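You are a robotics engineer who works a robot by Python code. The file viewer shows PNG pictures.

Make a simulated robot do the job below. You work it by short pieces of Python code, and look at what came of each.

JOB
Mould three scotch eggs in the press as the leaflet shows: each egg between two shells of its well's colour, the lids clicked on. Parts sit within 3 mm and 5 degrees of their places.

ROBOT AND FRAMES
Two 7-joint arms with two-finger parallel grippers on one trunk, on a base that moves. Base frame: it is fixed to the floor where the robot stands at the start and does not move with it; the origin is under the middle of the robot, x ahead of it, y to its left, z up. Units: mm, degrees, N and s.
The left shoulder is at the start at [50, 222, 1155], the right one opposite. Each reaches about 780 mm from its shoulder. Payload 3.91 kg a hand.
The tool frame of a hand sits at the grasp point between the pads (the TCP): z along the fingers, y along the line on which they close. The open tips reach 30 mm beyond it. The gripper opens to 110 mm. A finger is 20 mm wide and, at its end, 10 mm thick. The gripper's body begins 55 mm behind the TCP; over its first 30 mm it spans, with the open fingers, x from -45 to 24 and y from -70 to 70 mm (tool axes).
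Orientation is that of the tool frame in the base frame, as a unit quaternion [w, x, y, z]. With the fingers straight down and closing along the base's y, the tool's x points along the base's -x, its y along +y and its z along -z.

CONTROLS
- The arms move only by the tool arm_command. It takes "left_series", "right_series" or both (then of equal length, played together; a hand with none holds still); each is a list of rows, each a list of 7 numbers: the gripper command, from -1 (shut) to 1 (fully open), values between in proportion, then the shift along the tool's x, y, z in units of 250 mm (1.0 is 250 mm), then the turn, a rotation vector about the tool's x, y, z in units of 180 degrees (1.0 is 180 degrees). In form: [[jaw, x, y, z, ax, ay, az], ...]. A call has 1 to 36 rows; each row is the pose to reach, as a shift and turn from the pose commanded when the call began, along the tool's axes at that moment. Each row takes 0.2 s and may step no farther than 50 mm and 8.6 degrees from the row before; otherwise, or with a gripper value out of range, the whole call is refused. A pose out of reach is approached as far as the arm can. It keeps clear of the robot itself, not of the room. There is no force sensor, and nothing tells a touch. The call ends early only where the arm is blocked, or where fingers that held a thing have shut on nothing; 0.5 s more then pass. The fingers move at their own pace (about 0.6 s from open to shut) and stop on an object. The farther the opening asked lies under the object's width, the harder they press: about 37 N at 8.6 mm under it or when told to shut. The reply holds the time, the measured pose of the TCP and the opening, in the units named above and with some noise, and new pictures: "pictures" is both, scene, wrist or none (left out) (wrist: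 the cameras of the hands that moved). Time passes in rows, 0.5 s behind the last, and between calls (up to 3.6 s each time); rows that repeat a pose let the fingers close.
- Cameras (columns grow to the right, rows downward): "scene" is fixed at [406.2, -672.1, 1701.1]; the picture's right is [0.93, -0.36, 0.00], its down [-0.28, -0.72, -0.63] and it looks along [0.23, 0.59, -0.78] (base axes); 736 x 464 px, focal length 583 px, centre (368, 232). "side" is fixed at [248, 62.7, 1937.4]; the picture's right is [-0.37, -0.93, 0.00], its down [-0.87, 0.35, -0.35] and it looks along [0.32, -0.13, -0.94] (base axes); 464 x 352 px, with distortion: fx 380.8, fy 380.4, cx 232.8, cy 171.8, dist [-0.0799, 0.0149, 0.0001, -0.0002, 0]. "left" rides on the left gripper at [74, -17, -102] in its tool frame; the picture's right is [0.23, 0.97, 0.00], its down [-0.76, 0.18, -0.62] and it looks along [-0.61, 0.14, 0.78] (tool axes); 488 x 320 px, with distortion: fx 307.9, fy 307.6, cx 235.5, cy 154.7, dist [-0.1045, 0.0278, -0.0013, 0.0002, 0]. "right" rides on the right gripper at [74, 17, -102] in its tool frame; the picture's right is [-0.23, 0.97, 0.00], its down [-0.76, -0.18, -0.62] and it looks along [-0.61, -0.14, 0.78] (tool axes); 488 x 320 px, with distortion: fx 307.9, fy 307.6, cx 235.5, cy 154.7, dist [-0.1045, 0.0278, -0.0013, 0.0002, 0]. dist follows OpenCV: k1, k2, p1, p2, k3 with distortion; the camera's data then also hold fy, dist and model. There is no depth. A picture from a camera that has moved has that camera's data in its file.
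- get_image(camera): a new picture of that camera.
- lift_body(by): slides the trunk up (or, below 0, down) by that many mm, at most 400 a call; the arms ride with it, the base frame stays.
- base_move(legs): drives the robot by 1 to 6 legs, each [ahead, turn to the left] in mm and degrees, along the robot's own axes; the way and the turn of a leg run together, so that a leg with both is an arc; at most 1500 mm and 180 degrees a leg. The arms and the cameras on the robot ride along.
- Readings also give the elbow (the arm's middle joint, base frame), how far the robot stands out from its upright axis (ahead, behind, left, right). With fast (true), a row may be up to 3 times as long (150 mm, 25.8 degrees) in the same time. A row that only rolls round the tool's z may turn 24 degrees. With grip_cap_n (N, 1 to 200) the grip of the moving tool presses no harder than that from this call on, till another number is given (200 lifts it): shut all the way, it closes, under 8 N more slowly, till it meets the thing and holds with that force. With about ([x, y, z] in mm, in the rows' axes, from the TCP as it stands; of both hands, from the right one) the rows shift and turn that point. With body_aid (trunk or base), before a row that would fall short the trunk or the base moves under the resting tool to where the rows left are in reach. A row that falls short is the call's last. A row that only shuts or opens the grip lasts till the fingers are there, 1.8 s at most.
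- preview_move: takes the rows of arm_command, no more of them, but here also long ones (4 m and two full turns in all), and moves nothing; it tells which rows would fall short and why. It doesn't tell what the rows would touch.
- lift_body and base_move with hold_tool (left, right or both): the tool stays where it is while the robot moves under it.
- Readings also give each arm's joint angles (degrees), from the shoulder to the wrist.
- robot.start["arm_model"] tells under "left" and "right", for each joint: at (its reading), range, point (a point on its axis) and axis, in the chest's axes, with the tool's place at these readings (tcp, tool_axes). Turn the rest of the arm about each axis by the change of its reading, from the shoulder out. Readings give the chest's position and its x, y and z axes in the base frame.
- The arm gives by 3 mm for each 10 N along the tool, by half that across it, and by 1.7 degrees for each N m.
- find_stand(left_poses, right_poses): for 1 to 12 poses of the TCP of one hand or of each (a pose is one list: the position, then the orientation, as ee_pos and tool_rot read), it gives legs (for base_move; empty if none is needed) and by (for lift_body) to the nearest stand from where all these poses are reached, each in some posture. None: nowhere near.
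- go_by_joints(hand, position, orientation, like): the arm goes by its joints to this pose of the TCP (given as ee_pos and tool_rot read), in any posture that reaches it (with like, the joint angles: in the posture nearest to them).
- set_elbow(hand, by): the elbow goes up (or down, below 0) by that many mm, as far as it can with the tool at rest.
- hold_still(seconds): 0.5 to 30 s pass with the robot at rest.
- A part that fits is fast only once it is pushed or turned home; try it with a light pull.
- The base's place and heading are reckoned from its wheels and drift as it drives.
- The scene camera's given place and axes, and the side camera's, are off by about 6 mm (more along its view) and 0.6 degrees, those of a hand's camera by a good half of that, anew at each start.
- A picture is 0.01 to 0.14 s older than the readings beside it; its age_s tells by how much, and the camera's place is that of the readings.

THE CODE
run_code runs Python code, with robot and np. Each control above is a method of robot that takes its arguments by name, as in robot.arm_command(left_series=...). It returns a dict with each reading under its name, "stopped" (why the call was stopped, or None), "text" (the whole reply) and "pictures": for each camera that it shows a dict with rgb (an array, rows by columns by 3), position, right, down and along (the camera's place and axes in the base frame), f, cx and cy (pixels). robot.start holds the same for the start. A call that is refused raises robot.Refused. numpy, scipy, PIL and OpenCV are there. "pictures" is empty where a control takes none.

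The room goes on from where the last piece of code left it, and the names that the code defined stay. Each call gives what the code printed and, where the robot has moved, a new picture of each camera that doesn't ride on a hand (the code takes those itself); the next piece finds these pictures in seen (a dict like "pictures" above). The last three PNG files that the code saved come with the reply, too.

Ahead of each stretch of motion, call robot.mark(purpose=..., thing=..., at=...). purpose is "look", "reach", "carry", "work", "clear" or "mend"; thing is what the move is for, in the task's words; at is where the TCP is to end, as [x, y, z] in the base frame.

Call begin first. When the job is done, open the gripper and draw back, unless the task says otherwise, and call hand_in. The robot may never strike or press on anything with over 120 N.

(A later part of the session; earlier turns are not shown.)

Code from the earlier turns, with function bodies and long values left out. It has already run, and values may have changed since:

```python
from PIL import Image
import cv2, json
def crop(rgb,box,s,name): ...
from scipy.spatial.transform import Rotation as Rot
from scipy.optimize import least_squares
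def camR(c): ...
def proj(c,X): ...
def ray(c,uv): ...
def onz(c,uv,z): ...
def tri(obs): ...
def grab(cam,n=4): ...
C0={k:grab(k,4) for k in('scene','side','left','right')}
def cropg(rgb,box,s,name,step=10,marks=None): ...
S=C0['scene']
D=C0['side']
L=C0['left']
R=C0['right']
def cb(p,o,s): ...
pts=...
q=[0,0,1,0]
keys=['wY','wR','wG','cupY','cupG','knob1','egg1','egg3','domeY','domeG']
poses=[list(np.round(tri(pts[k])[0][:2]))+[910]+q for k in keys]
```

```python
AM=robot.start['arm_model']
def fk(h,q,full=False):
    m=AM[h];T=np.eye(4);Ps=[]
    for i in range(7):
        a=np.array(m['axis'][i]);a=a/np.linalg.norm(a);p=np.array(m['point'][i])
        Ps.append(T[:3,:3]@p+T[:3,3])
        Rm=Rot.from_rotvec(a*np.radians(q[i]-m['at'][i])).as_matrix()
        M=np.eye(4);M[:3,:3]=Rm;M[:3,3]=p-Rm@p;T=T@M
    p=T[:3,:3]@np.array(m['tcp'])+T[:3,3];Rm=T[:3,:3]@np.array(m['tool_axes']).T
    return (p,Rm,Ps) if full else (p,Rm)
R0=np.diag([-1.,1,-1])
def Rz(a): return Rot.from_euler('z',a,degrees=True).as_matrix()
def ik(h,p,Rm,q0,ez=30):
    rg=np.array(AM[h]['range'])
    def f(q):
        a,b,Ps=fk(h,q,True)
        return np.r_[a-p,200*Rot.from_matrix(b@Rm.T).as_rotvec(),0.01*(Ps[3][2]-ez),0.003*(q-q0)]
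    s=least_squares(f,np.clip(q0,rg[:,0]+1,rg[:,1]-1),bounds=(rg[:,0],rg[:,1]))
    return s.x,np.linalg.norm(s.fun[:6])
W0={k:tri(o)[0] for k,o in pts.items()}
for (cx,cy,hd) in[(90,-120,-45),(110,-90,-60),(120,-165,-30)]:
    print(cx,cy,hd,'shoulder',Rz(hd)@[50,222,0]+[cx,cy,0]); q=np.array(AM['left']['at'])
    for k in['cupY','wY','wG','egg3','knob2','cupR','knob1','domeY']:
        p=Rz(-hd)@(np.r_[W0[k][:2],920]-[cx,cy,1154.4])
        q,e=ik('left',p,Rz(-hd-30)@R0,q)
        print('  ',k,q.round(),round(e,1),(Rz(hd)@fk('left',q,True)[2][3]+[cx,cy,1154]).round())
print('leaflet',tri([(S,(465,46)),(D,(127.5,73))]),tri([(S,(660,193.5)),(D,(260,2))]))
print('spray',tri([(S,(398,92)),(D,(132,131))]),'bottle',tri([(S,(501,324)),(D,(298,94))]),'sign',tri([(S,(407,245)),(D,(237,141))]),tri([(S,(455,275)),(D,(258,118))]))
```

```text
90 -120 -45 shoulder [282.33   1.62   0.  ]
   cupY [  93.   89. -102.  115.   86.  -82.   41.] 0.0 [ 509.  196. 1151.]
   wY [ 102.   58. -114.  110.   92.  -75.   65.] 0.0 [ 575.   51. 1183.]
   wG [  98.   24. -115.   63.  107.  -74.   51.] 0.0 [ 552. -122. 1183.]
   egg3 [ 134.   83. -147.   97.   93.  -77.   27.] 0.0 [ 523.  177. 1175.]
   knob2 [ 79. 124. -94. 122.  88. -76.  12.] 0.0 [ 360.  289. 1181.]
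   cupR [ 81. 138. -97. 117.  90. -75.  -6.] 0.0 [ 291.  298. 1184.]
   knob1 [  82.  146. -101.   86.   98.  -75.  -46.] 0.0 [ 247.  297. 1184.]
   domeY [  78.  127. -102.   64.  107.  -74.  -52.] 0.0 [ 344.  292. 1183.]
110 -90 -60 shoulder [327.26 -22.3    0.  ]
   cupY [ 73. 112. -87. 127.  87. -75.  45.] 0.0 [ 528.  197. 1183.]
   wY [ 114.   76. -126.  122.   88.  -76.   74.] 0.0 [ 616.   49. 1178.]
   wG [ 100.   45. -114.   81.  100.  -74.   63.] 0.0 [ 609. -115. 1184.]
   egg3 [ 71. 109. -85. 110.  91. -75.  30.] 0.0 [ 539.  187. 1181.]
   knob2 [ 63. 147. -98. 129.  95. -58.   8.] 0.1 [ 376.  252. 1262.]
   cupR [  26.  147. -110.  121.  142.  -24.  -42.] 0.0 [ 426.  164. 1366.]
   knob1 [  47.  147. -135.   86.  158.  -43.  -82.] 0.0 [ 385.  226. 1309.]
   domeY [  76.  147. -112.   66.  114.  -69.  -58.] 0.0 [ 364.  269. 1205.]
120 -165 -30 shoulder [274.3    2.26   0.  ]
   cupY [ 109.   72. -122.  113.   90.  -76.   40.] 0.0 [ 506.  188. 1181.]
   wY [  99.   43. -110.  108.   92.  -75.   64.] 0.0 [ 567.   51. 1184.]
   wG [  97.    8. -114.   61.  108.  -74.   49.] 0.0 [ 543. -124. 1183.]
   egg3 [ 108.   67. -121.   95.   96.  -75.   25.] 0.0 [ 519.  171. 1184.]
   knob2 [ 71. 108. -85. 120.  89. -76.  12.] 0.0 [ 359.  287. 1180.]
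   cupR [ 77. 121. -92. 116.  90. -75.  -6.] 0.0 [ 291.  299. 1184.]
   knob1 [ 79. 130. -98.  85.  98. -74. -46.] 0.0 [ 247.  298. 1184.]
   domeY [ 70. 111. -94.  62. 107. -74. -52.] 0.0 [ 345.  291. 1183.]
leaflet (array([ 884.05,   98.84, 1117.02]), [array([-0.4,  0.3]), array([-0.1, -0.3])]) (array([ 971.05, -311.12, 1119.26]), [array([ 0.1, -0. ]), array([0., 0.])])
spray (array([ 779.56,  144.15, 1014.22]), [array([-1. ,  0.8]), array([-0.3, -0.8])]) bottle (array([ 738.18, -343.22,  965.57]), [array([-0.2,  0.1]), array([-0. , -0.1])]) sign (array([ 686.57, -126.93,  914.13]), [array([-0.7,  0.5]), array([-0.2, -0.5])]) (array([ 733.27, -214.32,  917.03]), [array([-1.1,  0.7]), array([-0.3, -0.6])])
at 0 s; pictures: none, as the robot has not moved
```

```python
robot.mark(purpose='reach',thing='yellow lower shell (stand that reaches tray and press)',at=[420,-241,1084])
r=robot.base_move(legs=[[88,-40],[15,-48],[82,0],[20,53]])
print(r['text'])
V=[grab('left',6)]
print({k:v for k,v in V[0].items() if k!='rgb'})
cropg(V[0]['rgb'],(0,0,488,320),2.6,'a.png',20)
```

```text
time: 7.6
left_ee_pos: [430.8, -234.1, 1084.0]
left_tool_rot: [0.0, 0.293, 0.956, 0.0]
left_opening: 109.7
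left_joint angles: [100.8, 37.2, -76.2, 121.7, 108.4, -102.3, 87.6]
left_elbow: [560.9, 13.4, 1205.5]
right_ee_pos: [231.5, -459.8, 1151.3]
right_tool_rot: [0.0, 0.294, 0.956, 0.001]
right_opening: 109.9
right_joint angles: [108.1, 52.4, -66.8, 126.0, -57.0, 112.0, -97.5]
right_elbow: [46.8, -644.5, 1225.3]
trunk travel left (down, up): [-397.0, 86.0]
robot x, y, heading: [106.0, -142.2, -34.0]
stands out: [371.0, 293.0, 450.0, 514.0]
chest position: [102.6, -142.0, 1154.2]
chest axes: [[0.8271, -0.5621, 0.0001], [0.5621, 0.8271, 0.0002], [-0.0002, -0.0001, 1.0]]
{'position': array([ 359.1, -208.2, 1184.8]), 'right': array([0.36, 0.93, 0.  ]), 'down': array([ 0.73, -0.28,  0.62]), 'along': array([ 0.58, -0.22, -0.78]), 'f': 307.9, 'cx': 235.5, 'cy': 154.7, 'fy': 307.6, 'dist': array([-0.1 ,  0.03, -0.  ,  0.  ,  0.  ]), 'model': 'radial', 'age_s': 0.039, 'r': {'stopped': None, 'text': 'taken', 'taken': ''}}
at 8 s; pictures: scene, side, a.png
```

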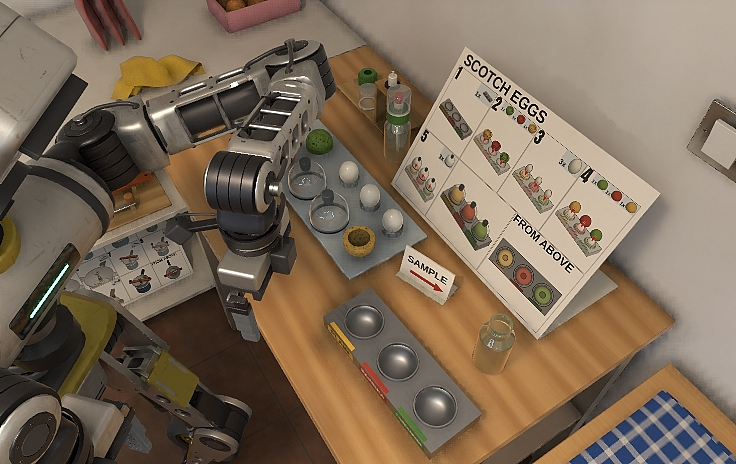

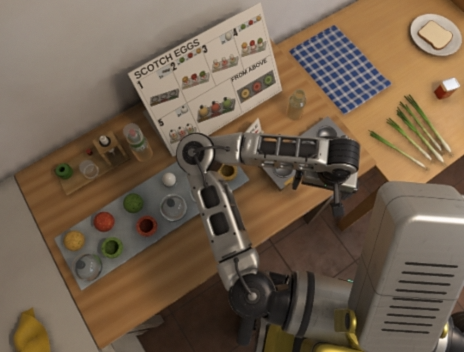

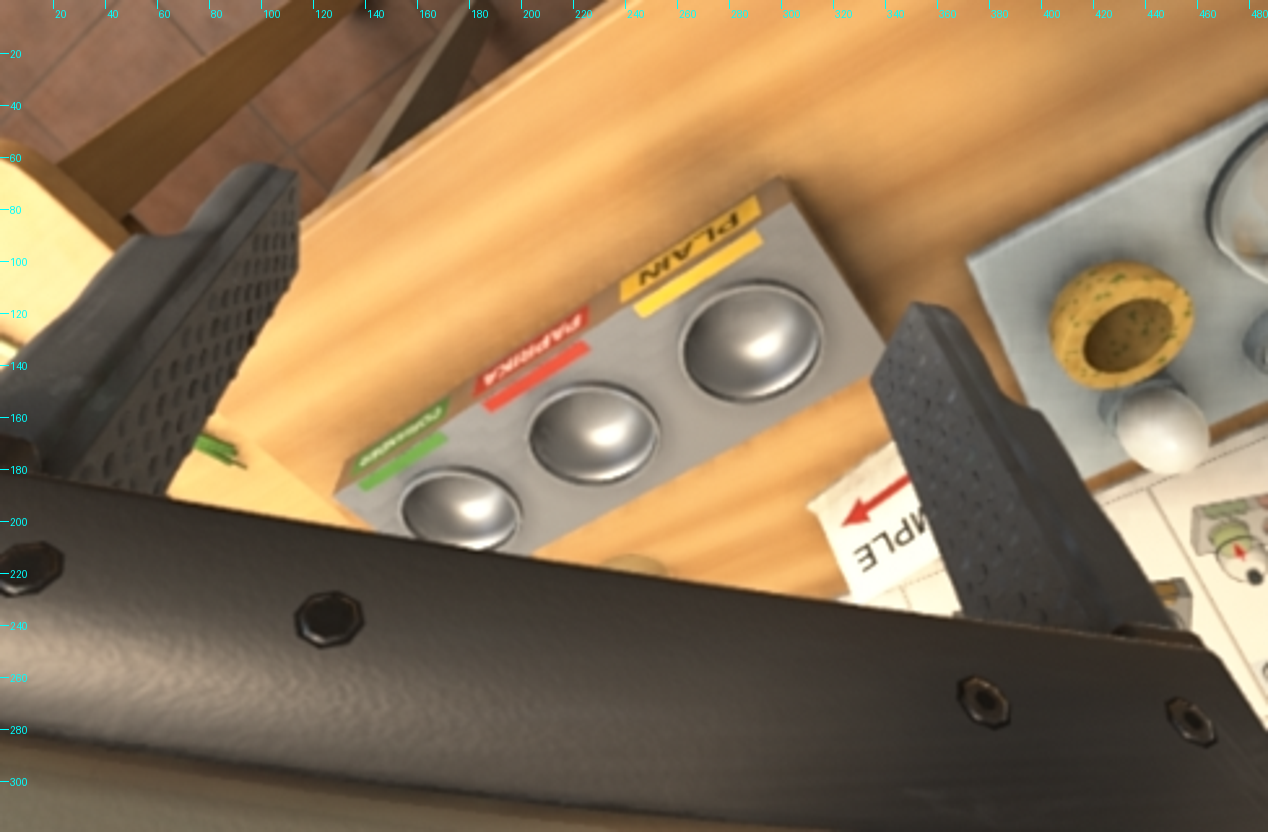

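```python
S1=grab('scene',8)
cropg(S1['rgb'],(300,180,412,266),11,'a.png',10)
cropg(S1['rgb'],(365,335,490,460),9,'b.png',10)
cropg(V[0]['rgb'],(240,40,488,200),5.5,'c.png',10)
```

```text
at 8 s; pictures: a.png, b.png, c.png
```

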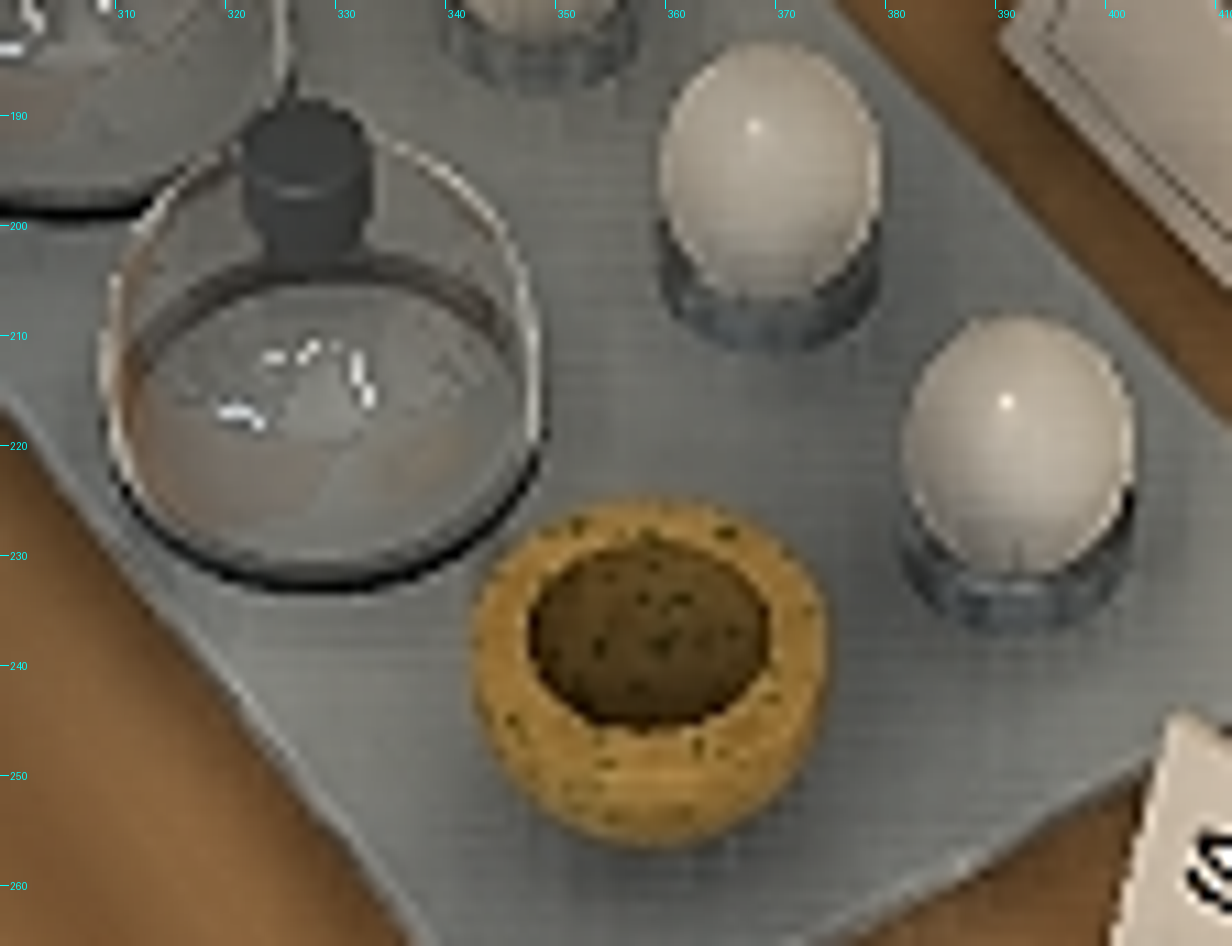

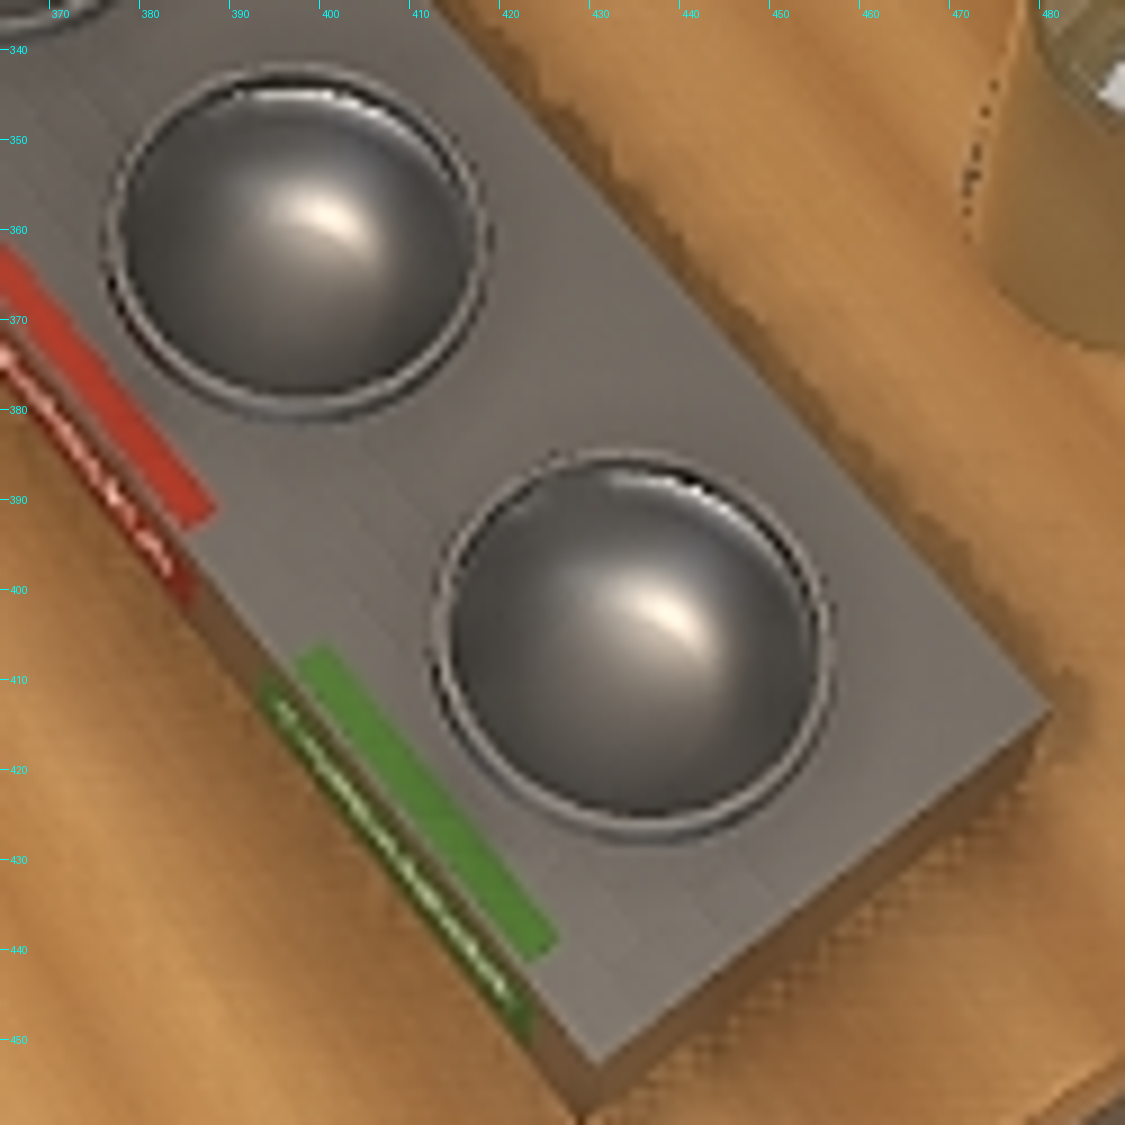

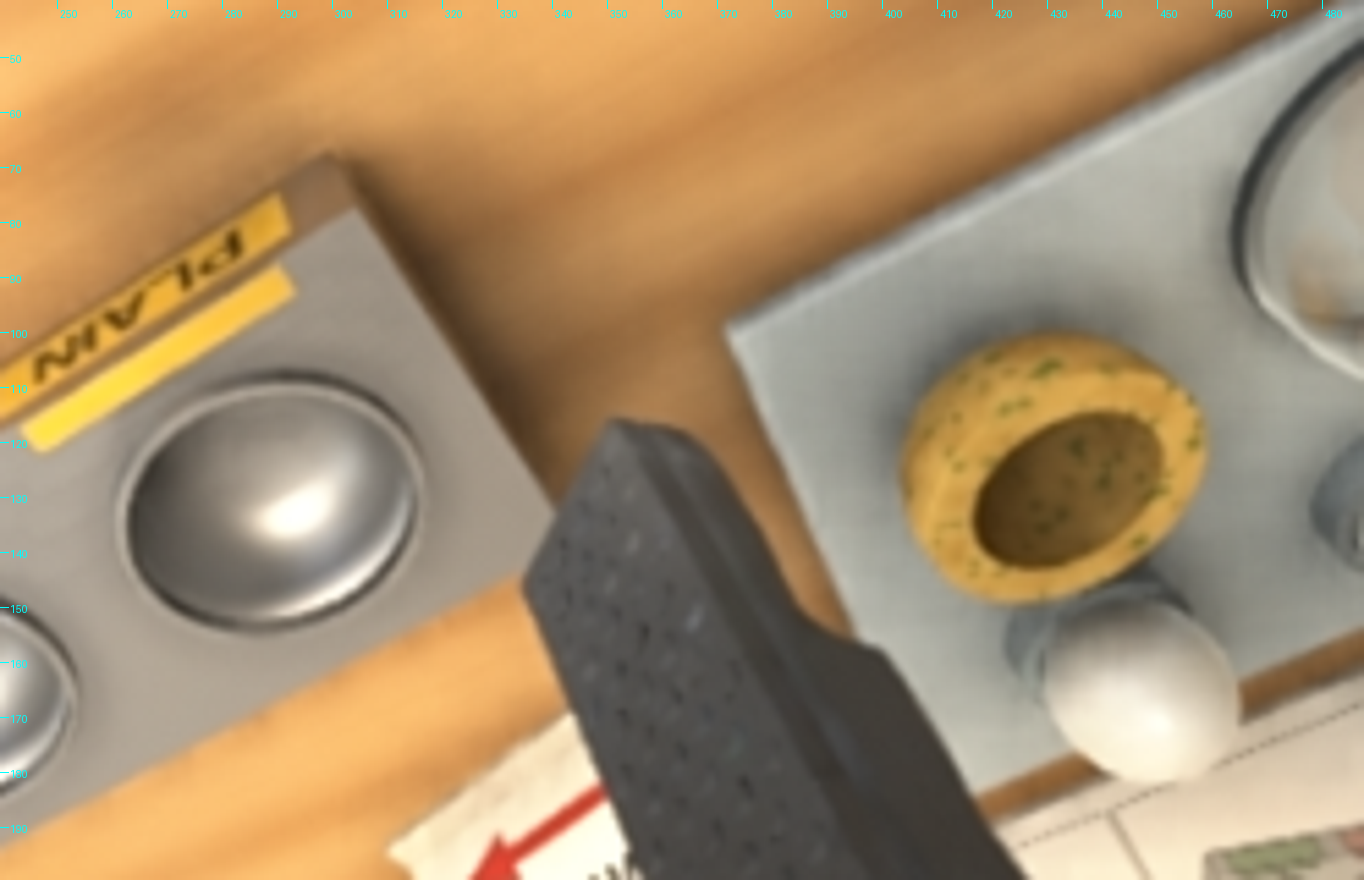

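```python
def q2R(q): return Rot.from_quat([q[1],q[2],q[3],q[0]]).as_matrix()
YAW=-34.1
RT=Rz(YAW)@R0
st={'p':np.array(r['left_ee_pos'],float),'jaw':110.,'last':r}
def jawv(o): return float(np.clip(o/55-1,-1,1))
def path(P,rad=50):
    P=[np.array(p,float) for p in P];out=[P[0]]
    for i in range(1,len(P)-1):
        a=P[i-1]-P[i];b=P[i+1]-P[i];la=np.linalg.norm(a);lb=np.linalg.norm(b)
        rr=rad[i-1] if hasattr(rad,'__len__') else rad
        ra,rb=rr if hasattr(rr,'__len__') else (rr,rr)
        A=P[i]+a/la*min(ra,la*(1 if i==1 else .5));B=P[i]+b/lb*min(rb,lb*(1 if i==len(P)-2 else .5))
        for t in np.linspace(0,1,20): out.append((1-t)**2*A+2*t*(1-t)*P[i]+t*t*B)
    out.append(P[-1]);return np.array(out)
def timed(Q,v=45,a=14):
    s=np.r_[0,np.cumsum(np.linalg.norm(np.diff(Q,axis=0),axis=1))];Ltot=s[-1]
    if Ltot<1e-6: return Q[-1:]
    vp=min(v,np.sqrt(Ltot*a));ta=vp/a;T=Ltot/vp+ta;n=max(1,int(np.ceil(T)))
    t=np.arange(1,n+1)/n*T
    d=np.where(t<ta,.5*a*t*t,np.where(t>T-ta,Ltot-.5*a*(T-t)**2,vp*(t-ta/2)))
    return np.c_[[np.interp(d,s,Q[:,k]) for k in range(3)]].T
def mkrows(wps,jaw=None,v=45,a=14,rad=50,jspan=(0.3,0.8)):
    X=timed(path([st['p']]+list(wps),rad),v,a);n=len(X)
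    j1=st['jaw'] if jaw is None else jaw
    rows=[]
    for i,x in enumerate(X):
        f=np.clip(((i+1)/n-jspan[0])/(jspan[1]-jspan[0]),0,1)
        if abs(j1-st['jaw'])<25: f=float(f>0)
        elif 0<f<1: f=np.round(f*3)/3
        rows.append([jawv(st['jaw']+(j1-st['jaw'])*f)]+[float(c) for c in RT.T@(x-st['p'])/250]+[0.,0.,0.])
    return rows,X,j1
LOG=[]
def rep(r):
    st['last']=r;m=np.array(r['left_ee_pos']);e=Rot.from_matrix(q2R(r['left_tool_rot'])@RT.T).as_rotvec(degrees=True)
    LOG.append((r['time'],st['p'].copy(),m,e,r['left_opening']))
    print('t',r['time'],'cmd',st['p'],'meas-cmd',m-st['p'],'rot',e,'open',r['left_opening'],'stop',r['stopped'],'\n   q',r['left_joint angles'],'elb',r['left_elbow'],'chest',r['chest position'])
def go(*wps,jaw=None,v=45,a=14,rad=50,jspan=(0.3,0.8),check=True,**kw):
    rows,X,j1=mkrows(wps,jaw,v,a,rad,jspan)
    r=robot.arm_command(left_series=rows,**kw)
    st['p']=X[-1].copy();st['jaw']=j1;rep(r)
    if r['stopped']: print(r['text']); raise RuntimeError('stopped')
    return r
def grip(o,cap=None):
    kw={} if cap is None else {'grip_cap_n':cap}
    r=robot.arm_command(left_series=[[jawv(o),0,0,0,0,0,0]],**kw);st['jaw']=o;rep(r);return r
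def look(tag,n=4):
    c=grab('left',n);c['tag']=tag;c['cmd']=st['p'].copy();c['meas']=np.array(st['last']['left_ee_pos']);c['q']=st['last']['left_tool_rot'];c['open']=st['last']['left_opening'];V.append(c);return c
V[0].update(tag='start',cmd=st['p'].copy(),meas=st['p'].copy(),q=r['left_tool_rot'],open=109.7)
print('cupY by hand cam',onz(V[0],[cb((1068,489),(240,40),5.5)],895),'wY',onz(V[0],[cb((271,508),(240,40),5.5)],889))
tgt=[617,-67,985]
rows,X,_=mkrows([[610,-74,1060],tgt],jaw=76,rad=[(150,60)])
print(robot.preview_move(left_series=rows)['text'])
robot.mark(purpose='reach',thing='yellow lower shell',at=[617,-67,917])
r=go([610,-74,1060],tgt,jaw=76,rad=[(150,60)])
c=look('preCupY');cropg(c['rgb'],(0,0,488,320),2.8,'a.png',20)
```

```text
cupY by hand cam [[622.42 -60.1  895.  ]] wY [[ 570.23 -222.93  889.  ]]
every row is in reach
t 10.0 cmd [617. -67. 985.] meas-cmd [-0.5 -1.5 -0.5] rot [-0.03 -0.11  0.02] open 76.2 stop None 
   q [82.5, 75.8, -77.7, 112.7, 90.2, -95.3, 36.7] elb [504.9, 194.2, 1146.8] chest [102.8, -141.9, 1154.2]
at 10 s; pictures: scene, side, a.png
```

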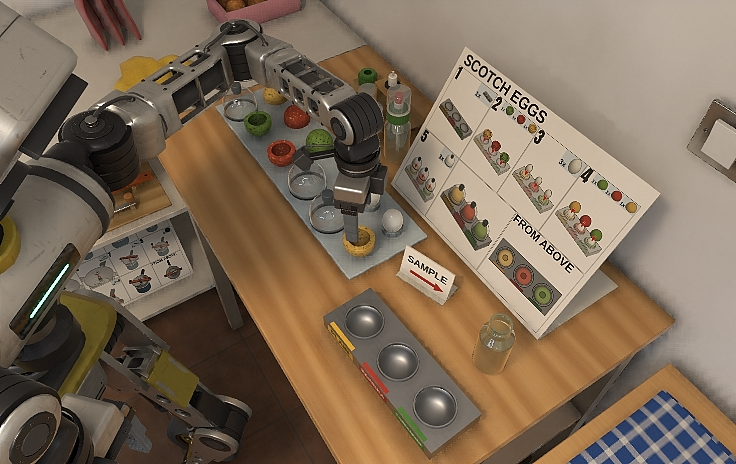

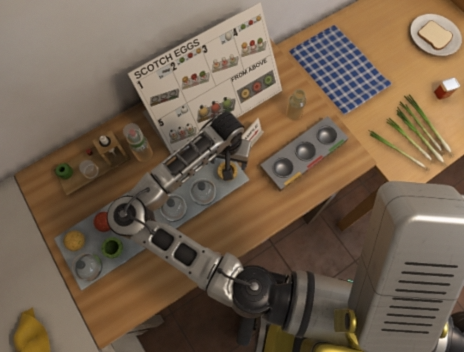

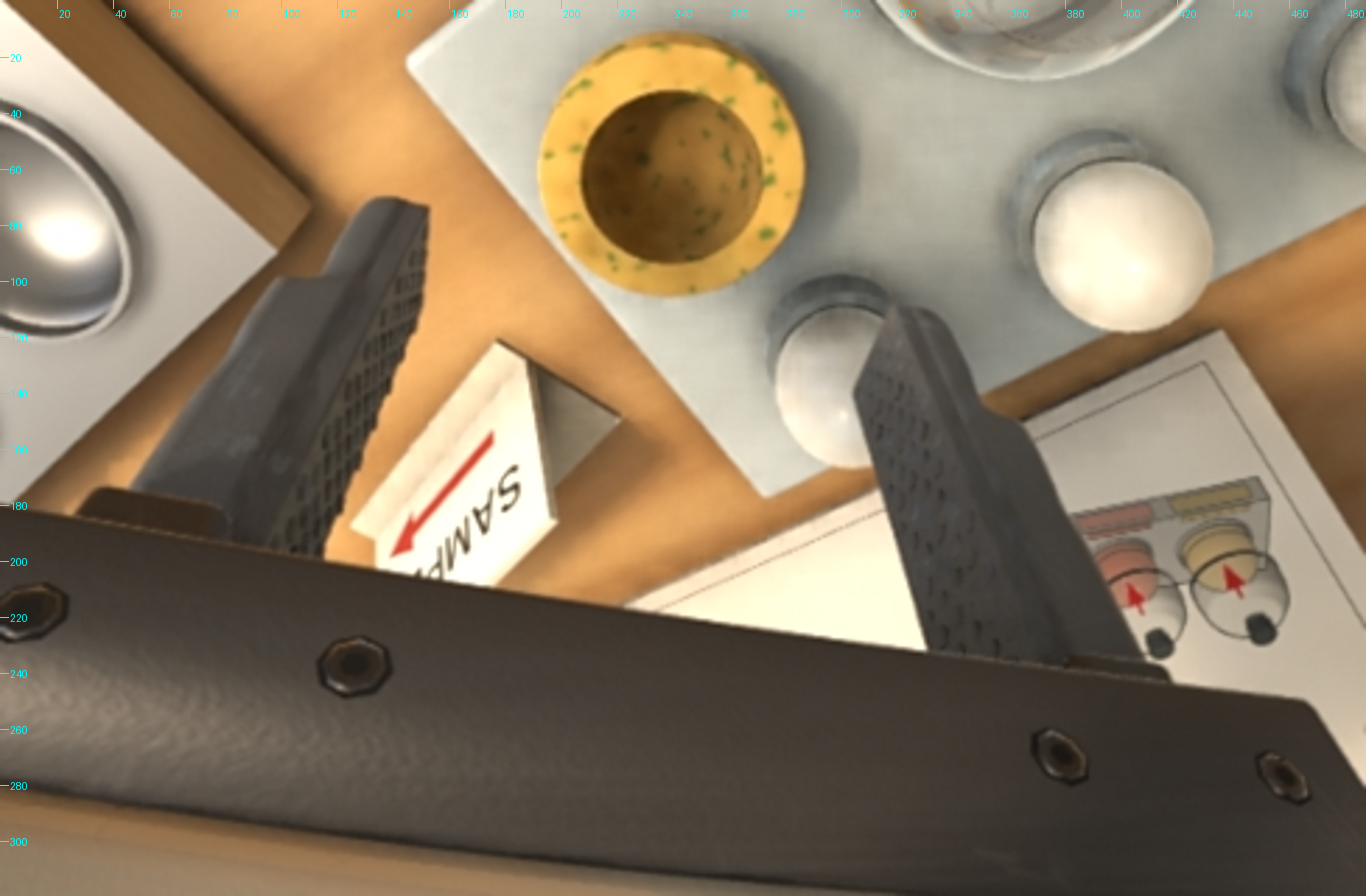

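```python
for c in V:
    Rt=q2R(c['q']);print(Rt.T@(c['position']-c['meas']),(camR(c)@Rt).round(4).tolist())
for i in range(4):
    p=robot.get_image(camera='left')['pictures']['left'];print(p['position'],p['along'].tolist())
HC={'position':np.array([74.,-17,-102]),'f':307.9,'fy':307.6,'cx':235.5,'cy':154.7,'dist':V[0]['dist']}
Rm=np.mean([camR(c)@q2R(c['q']) for c in V],0);HC.update(right=Rm[0],down=Rm[1],along=Rm[2])
ims=[]
for c,o in((V[0],109.8),(V[1],76.1)):
    for sg in(-1,1):
        m=proj(HC,[[x,sg*o/2,z] for x in(-10,10) for z in(30,20,10,0,-10)])
        u,v=proj(HC,[0,sg*(o/2+3),15])[0].astype(int)
        ims.append(cropg(np.clip(c['rgb']*1.6,0,255).astype(np.uint8),(u-45,v-50,u+45,v+40),7,'a.png',10,m))
def tile(ims,nc,name):
    w=max(i.width for i in ims);h=max(i.height for i in ims);T=Image.new('RGB',(w*nc,h*((len(ims)+nc-1)//nc)))
    for k,i in enumerate(ims):T.paste(i,(w*(k%nc),h*(k//nc)))
    T.save(name)
tile(ims,2,'a.png')
```

```text
[  73.9   -18.72 -100.8 ] [[0.2246, 0.9744, -0.0007], [-0.7614, 0.1751, -0.6241], [-0.6081, 0.1408, 0.7813]]
[ 75.58 -16.43 -99.85] [[0.224, 0.9746, 0.0004], [-0.7629, 0.1756, -0.6222], [-0.6065, 0.1391, 0.7828]]
[ 544.5  -39.7 1084.2] [0.5818, -0.2251, -0.7816]
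[ 544.5  -39.7 1084.2] [0.5818, -0.2251, -0.7816]
[ 544.5  -39.7 1084.2] [0.5818, -0.2251, -0.7816]
[ 544.5  -39.7 1084.2] [0.5818, -0.2251, -0.7816]
at 10 s; pictures: a.png
```

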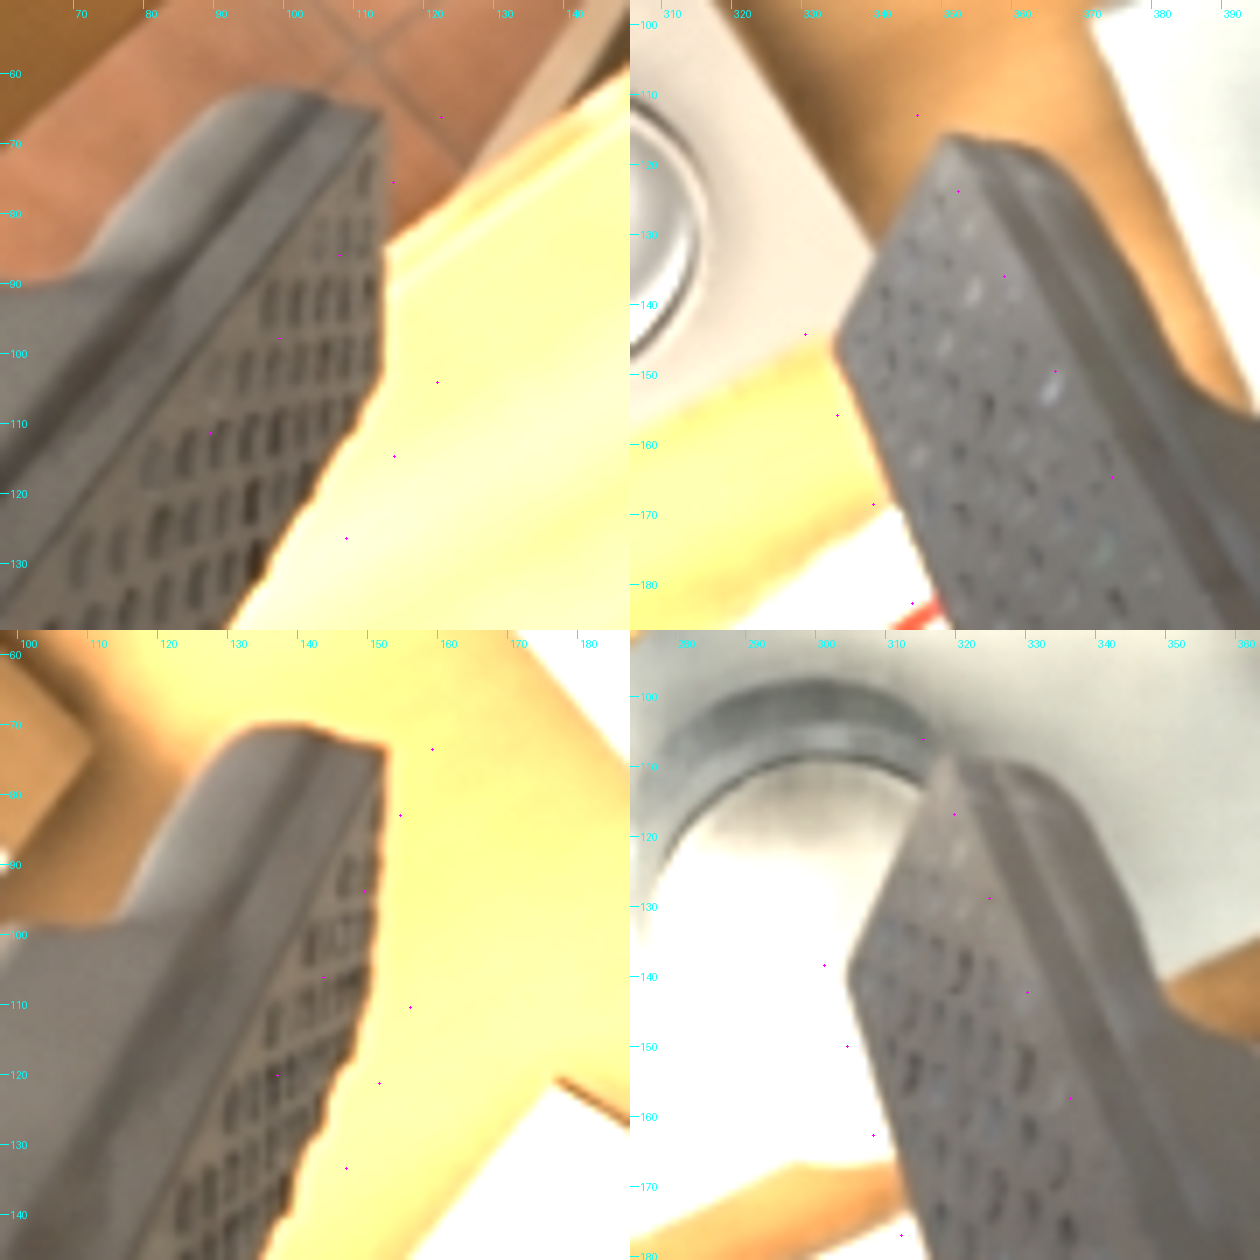

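```python
from scipy.ndimage import map_coordinates, gaussian_filter1d
from scipy.spatial import ConvexHull
from scipy.sparse import lil_matrix
PV={};PR={}
def addp(n,v,s): PV[n]=np.atleast_1d(np.array(v,float)).copy();PR[n]=(PV[n].copy(),np.ones(len(PV[n]))*s)
addp('he',np.zeros(6),np.array([3,3,5,.4,.4,.4]))
addp('cS',np.zeros(6),np.array([12,12,12,1,1,1]));addp('cD',np.zeros(6),np.array([12,12,12,1,1,1]))
addp('tip',[30,10,.4],np.array([.01,.5,.6]))
addp('zt',[859],6);addp('cup',[28,18.7,35,36],np.array([2,2,5,5])) # Ro,Ri,rim height,semi axis
addp('well',[890,30.5],np.array([6,2]));addp('press',[592,-307,15.5,86],np.array([10,10,3,3]));addp('pbox',[886,47,134],5)
addp('egg',[18,28,24],np.array([2,5,4]));addp('dome',[28,36],np.array([2,5]));addp('lid',[35,10,72,12],np.array([2,2,6,5]))
for k in W0:
    if k[:3] in('cup','egg','dom','kno'): addp(k,W0[k][:2]+[2,6],12)
VW={'S':S,'S1':S1,'D':D}
def corr(c,d):
    c2={k:v for k,v in c.items()};Rc=camR(c);c2['position']=c['position']+Rc.T@d[:3]
    Rn=Rot.from_rotvec(d[3:],degrees=True).as_matrix()@Rc;c2['right'],c2['down'],c2['along']=Rn;return c2
def addview(c):
    VW[c['tag']]=c;addp('v_'+c['tag'],np.zeros(6),np.array([.6,.6,.6,.08,.08,.08]))
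def cam(v,P=None):
    P=P or PV
    if v=='H': return corr(HC,P['he'])
    if v[0]=='S': return corr(VW[v],P['cS'])
    if v[0]=='D': return corr(VW[v],P['cD'])
    return corr(VW[v],P['he']+P['v_'+v])
for c in V: addview(c)
TH=np.linspace(0,2*np.pi,96,endpoint=False)
def circ(xy,z,r): return np.c_[xy[0]+r*np.cos(TH),xy[1]+r*np.sin(TH),np.full(len(TH),z)]
def rev(xy,zr): return np.vstack([circ(xy,z,r) for z,r in zr])
def wellxy(k,P=None):
    P=P or PV;x,y,a,d=P['press'];a=np.radians(a);return np.array([x,y])+{'Y':1,'R':0,'G':-1}[k]*d*np.array([-np.sin(a),np.cos(a)])
AA=np.linspace(0,np.pi/2,14)
def model(kind,k,P):
    if kind=='well': return circ(wellxy(k,P),*P['well'])
    p=P[k];z0=p[2] if len(p)>2 else P['zt'][0]
    if kind=='cupin': X=circ(p,z0+P['cup'][2],P['cup'][1]);zc=P['cup'][2]
    if kind=='cuprim': X=circ(p,z0+P['cup'][2],P['cup'][0]);zc=P['cup'][2]
    if kind=='cupout': a=P['cup'];X=rev(p,[(z0+max(0,a[2]-a[3]*np.sin(t)),a[0]*np.cos(t)) for t in AA]);zc=a[2]
    if kind=='egg': a=P['egg'];X=rev(p,[(z0+a[1]+a[2]*np.sin(t),a[0]*np.cos(t)) for t in np.linspace(-1.4,1.4,25)]);zc=a[1]
    if kind=='dome': a=P['dome'];X=rev(p,[(z0+a[1]*np.sin(t),a[0]*np.cos(t)) for t in AA]);zc=0
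    if kind=='knob': a=P['lid'];X=rev(p,[(z0+a[2],a[1]),(z0+a[2]-a[3],a[1])]);zc=0
    if kind=='knobtop': a=P['lid'];X=circ(p,z0+a[2],a[1]);zc=0
    if kind=='lidbase': X=circ(p,z0,P['lid'][0]);zc=0
    if len(p)>3:
        o=np.array([p[0],p[1],z0+zc]);X=(X-o)@Rot.from_rotvec([p[3],p[4],0],degrees=True).as_matrix().T+o
    return X
def handmask(o):
    m=np.zeros((320,488),np.uint8);H=cam('H')
    cv2.fillPoly(m,[np.array([[0,178],[160,203],[330,229],[460,240],[488,280],[488,320],[0,320]])],1)
    for sg in(-1,1):
        for(z1,z2,t,w) in((30,5,10,10),(9,-45,17,11)):
            X=[[x,sg*(o/2+y),z] for x in(-w,w) for y in(0,t) for z in(z1,z2)]
            cv2.fillConvexPoly(m,cv2.convexHull(proj(H,X).round().astype(np.int32)),1)
    return cv2.dilate(m,np.ones((7,7),np.uint8))
OBS={};PTS=[]
def measure(v,kind,k,w=3,mode='edge',arc=None,sig=.35,excl=(),thr=1.5):
    c=cam(v);U=proj(c,model(kind,k,PV));h=ConvexHull(U);Q=U[h.vertices];Q=np.vstack([Q,Q[:1]])
    s=np.r_[0,np.cumsum(np.linalg.norm(np.diff(Q,axis=0),axis=1))];n=int(np.clip(s[-1]/3,16,60))
    f=lambda t:np.c_[np.interp(t%s[-1],s,Q[:,0]),np.interp(t%s[-1],s,Q[:,1])]
    t=np.arange(n)/n*s[-1];E=f(t);T=f(t+1.5)-f(t-1.5);N=np.c_[T[:,1],-T[:,0]];N/=np.linalg.norm(N,axis=1)[:,None]
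    lab=cv2.cvtColor(c['rgb'].astype(np.float32)/255,cv2.COLOR_RGB2Lab);Hh,Ww=lab.shape[:2]
    mk=handmask(c['open']) if 'open' in c else np.zeros((Hh,Ww),np.uint8)
    for(kk,k2) in excl:
        m2=np.zeros_like(mk);cv2.fillConvexPoly(m2,cv2.convexHull(proj(c,model(kk,k2,PV)).round().astype(np.int32)),1);mk|=cv2.dilate(m2,np.ones((5,5),np.uint8))
    ds=np.arange(-w-3,w+3.01,.1);EE=[];NN=[]
    for e,nn in zip(E,N):
        if not(3<e[0]<Ww-4 and 3<e[1]<Hh-4) or mk[int(e[1]),int(e[0])]: continue
        if arc is not None and (np.degrees(np.arctan2(nn[1],nn[0]))-arc[0])%360>(arc[1]-arc[0])%360: continue
        p=e+ds[:,None]*nn;pr=np.array([map_coordinates(lab[...,i],[p[:,1],p[:,0]],order=1,mode='nearest') for i in range(3)])
        g=gaussian_filter1d(pr,6,order=1,axis=1)*10
        if mode=='edge': sc_=np.linalg.norm(g,axis=0)
        elif mode=='up': sc_=g[0]
        elif mode=='down': sc_=-g[0]
        elif mode=='chroma': sc_=np.linalg.norm(g[1:],axis=0)
        elif mode=='ridge': sc_=-np.gradient(gaussian_filter1d(pr[0],7,order=1))*100
        sc_=np.where(abs(ds)<=w,sc_,-1);i=np.argmax(sc_)
        if sc_[i]<thr or abs(ds[i])>w-.15: continue
        EE.append(p[i]);NN.append(nn)
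    if len(EE)>4: OBS[(v,kind,k)]=(np.array(EE),np.array(NN),sig)
    else: OBS.pop((v,kind,k),None)
class Tr(dict):
    def __getitem__(s,k): s.used.add(k);return dict.__getitem__(s,k)
def eres(key,P):
    v,kind,k=key;E,N,sig=OBS[key];U=proj(cam(v,P),model(kind,k,P));return (N@U.T).max(1)-(N*E).sum(1)
TIPS=[(109.8,-1,1,(114.0,65.5)),(109.8,-1,-1,(114.3,103.5)),(109.8,1,1,(350.3,115.0)),(109.8,1,-1,(334.3,145.8)),(76.1,-1,1,(152.8,73.0)),(76.1,1,1,(318.5,108)),(76.1,1,-1,(304.3,139.5))]
def tipres(P):
    z,w,d=P['tip'];return (proj(cam('H',P),[[sx*w,sg*(o/2+d),z] for o,sg,sx,uv in TIPS])-[t[3] for t in TIPS]).ravel()
EXTRA=[]
def solve(free=None,it=6):
    def ef(key):
        def f(P):
            r=eres(key,P);sig=OBS[key][2];a=1-1/np.sqrt(1+len(r)*(.25/sig)**2);return (r-a*r.mean())/sig
        return f
    B=[ef(k) for k in OBS]+[lambda P:tipres(P)/.4]+[(lambda P,p=p:(proj(cam(p[0],P),p[1](P))[0]-p[2])/p[3]) for p in PTS]+EXTRA
    names=[n for n in PV if free is None or n in free];off={};o=0
    for n in names: off[n]=o;o+=len(PV[n])
    for _ in range(it):
        A=np.zeros((o,o));b=np.zeros(o)
        for n in names:
            i=np.arange(off[n],off[n]+len(PV[n]));A[i,i]+=1/PR[n][1]**2;b[i]+=(PV[n]-PR[n][0])/PR[n][1]**2
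        for f in B:
            T=Tr(PV);T.used=set();r0=f(T);idx=[];J=[]
            for n in T.used:
                if n not in off: continue
                for j in range(len(PV[n])):
                    P2=dict(PV);x=PV[n].copy();x[j]+=.01;P2[n]=x;J.append((f(P2)-r0)/.01);idx.append(off[n]+j)
            if not idx: continue
            J=np.array(J).T;w=1/np.sqrt(1+(r0/1.5)**2) if _<2 else 1/(1+(r0/2)**2)
            A[np.ix_(idx,idx)]+=J.T@(J*w[:,None]);b[idx]+=J.T@(w*r0)
        dx=-np.linalg.solve(A,b)
        for n in names: PV[n]=PV[n]+dx[off[n]:off[n]+len(PV[n])]
    sd=np.sqrt(np.diag(np.linalg.inv(A)));global SD;SD={n:sd[off[n]:off[n]+len(PV[n])] for n in names}
def show(v,box,s,name='a.png',extra=()):
    from PIL import ImageDraw
    c=cam(v);im=cropg(c['rgb'],box,s,name,20);d=ImageDraw.Draw(im);tf=lambda U:[tuple(p) for p in (U-box[:2]+.5)*s]
    for key in [k for k in OBS if k[0]==v]+[(v,)+e for e in extra]:
        U=proj(c,model(key[1],key[2],PV));U=U[ConvexHull(U).vertices];d.line(tf(np.vstack([U,U[:1]])),fill=(0,255,255))
        if key in OBS:
            for x,y in tf(OBS[key][0]): d.ellipse([x-1.5,y-1.5,x+1.5,y+1.5],fill=(255,0,255))
    im.save(name);return im
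def pp(*ns):
    for n in ns or PV: print(n,PV[n],'+-',SD.get(n))
def pcorner(sx,sy):
    def f(P):
        x,y,a,d=P['press'];z,hx,hy=P['pbox'];return np.array([x,y,z])+Rz(a)@[sx*hx,sy*hy,0]
    return f
for n in('tray_nr','tray_fr','tray_nl','tray_fl'): addp(n,W0[n][:2],15)
tc=lambda n:(lambda P:np.r_[P[n],P['zt']])
PF={'press_nl':pcorner(-1,1),'press_fl':pcorner(1,1),'press_fr':pcorner(1,-1),'press_nr':pcorner(-1,-1),**{n:tc(n) for n in('tray_nr','tray_fr','tray_nl','tray_fl')}}
for n,f in PF.items(): PTS+=[('S',f,pts[n][0][1],.7),('D',f,pts[n][1][1],.7)]
PTS+=[('start',PF['press_nl'],cb((357,207),(240,40),5.5),.5),('start',PF['tray_nr'],cb((724,331),(240,40),5.5),.7),('start',PF['press_nr'],cb((334,495),(0,0),2.6),.8),
('preCupY',PF['press_fl'],cb((278,253),(0,0),2.8),.6),('preCupY',PF['tray_nr'],cb((404,63),(0,0),2.8),1),('preCupY',PF['tray_fr'],cb((765,498),(0,0),2.8),.8)]
n0=len(PTS)
PTS+=[('preCupY',lambda P:np.r_[P['cupY'],P['zt']+P['cup'][2]],cb((672,177),(0,0),2.8),1),('start',lambda P:np.r_[P['cupY'],P['zt']+P['cup'][2]],cb((1068,489),(240,40),5.5),1)]
for k in W0:
    hf={'cup':lambda P:P['cup'][2],'egg':lambda P:P['egg'][1],'dom':lambda P:11,'kno':lambda P:P['lid'][2]}.get(k[:3])
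    if hf:
        for v,i in(('S',0),('D',1)): PTS.append((v,(lambda P,k=k,hf=hf:np.r_[P[k],P['zt']+hf(P)]),pts[k][i][1],1))
solve();del PTS[n0:]
for w in(2.5,1.5):
    for v in('S','D'):
        for k in'YRG':
            measure(v,'cupin','cup'+k,w,'up');measure(v,'cupout','cup'+k,w);measure(v,'dome','dome'+k,w)
        for k in'123':
            measure(v,'egg','egg'+k,w,'down');measure(v,'knob','knob'+k,w,'up',arc=(150,30) if v=='S' else None)
    for k in'YRG':
        for v in('S','start'): measure(v,'well',k,w,'ridge')
    measure('preCupY','well','Y',w+1,'ridge')
    for v in('start','preCupY'):
        measure(v,'cupin','cupY',w+1,'up');measure(v,'cupout','cupY',w+1);measure(v,'egg','egg3',w+1)
    measure('preCupY','egg','egg2',w+1)
    solve()
pp();print(tipres(PV))
show('S',(210,70,480,440),4,'a.png');show('start',(130,60,488,220),4,'b.png');show('preCupY',(0,0,488,200),3,'c.png')
```

```text
he [ 0.59 -1.69  6.63  0.17 -0.05  0.06] +- [0.35 0.41 0.97 0.15 0.12 0.07]
cS [ 8.33 -1.81 -9.8  -0.05  0.72  0.56] +- [2.67 2.89 2.89 0.16 0.14 0.14]
cD [-1.08 -6.41 -7.58  0.34  0.12  0.57] +- [4.69 5.84 3.35 0.3  0.24 0.12]
tip [30.    9.54  0.53] +- [0.01 0.1  0.33]
zt [865.64] +- [1.31]
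cup [28.96 19.55 33.09 41.34] +- [0.16 0.14 0.46 0.37]
well [892.04  31.17] +- [1.17 0.16]
press [ 594.22 -307.84   15.97   88.29] +- [0.9  0.78 0.12 0.29]
pbox [886.62  47.94 136.05] +- [1.3  0.32 0.54]
egg [18.98 24.83 25.04] +- [0.13 0.47 0.2 ]
dome [29.07 37.67] +- [0.3  0.65]
lid [35.   10.55 69.97 13.21] +- [2.   0.27 0.68 1.24]
cupY [617.38 -64.88] +- [0.81 0.57]
cupR [546.1  206.58] +- [0.96 1.2 ]
cupG [522.36 314.85] +- [1.11 1.58]
knob1 [499.89 398.92] +- [1.25 1.92]
knob2 [574.35 120.1 ] +- [0.91 0.99]
knob3 [589.58  24.35] +- [0.84 0.78]
egg1 [656.33 103.75] +- [0.99 0.96]
egg2 [673.79  30.87] +- [0.96 0.78]
egg3 [691.21 -41.98] +- [1.   0.65]
domeY [586.93 418.34] +- [1.31 2.02]
domeR [609.47 323.06] +- [1.18 1.65]
domeG [632.15 227.22] +- [1.08 1.32]
v_start [ 0.35 -0.28 -0.27 -0.1  -0.01 -0.02] +- [0.55 0.5  0.52 0.07 0.07 0.06]
v_preCupY [-0.22  0.34  0.5   0.11  0.01  0.02] +- [0.54 0.5  0.52 0.07 0.07 0.06]
tray_nr [ 578.3  -119.45] +- [0.94 0.82]
tray_fr [745.63 -79.39] +- [1.41 0.96]
tray_nl [447.8  432.61] +- [1.79 2.61]
tray_fl [615.08 473.47] +- [1.94 2.76]
[ 0.12  0.06 -0.01 -0.19  0.34 -0.02  0.06 -0.03 -0.12  0.11 -0.11 -0.2  -0.29  0.25]
at 10 s; pictures: a.png, b.png, c.png
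```

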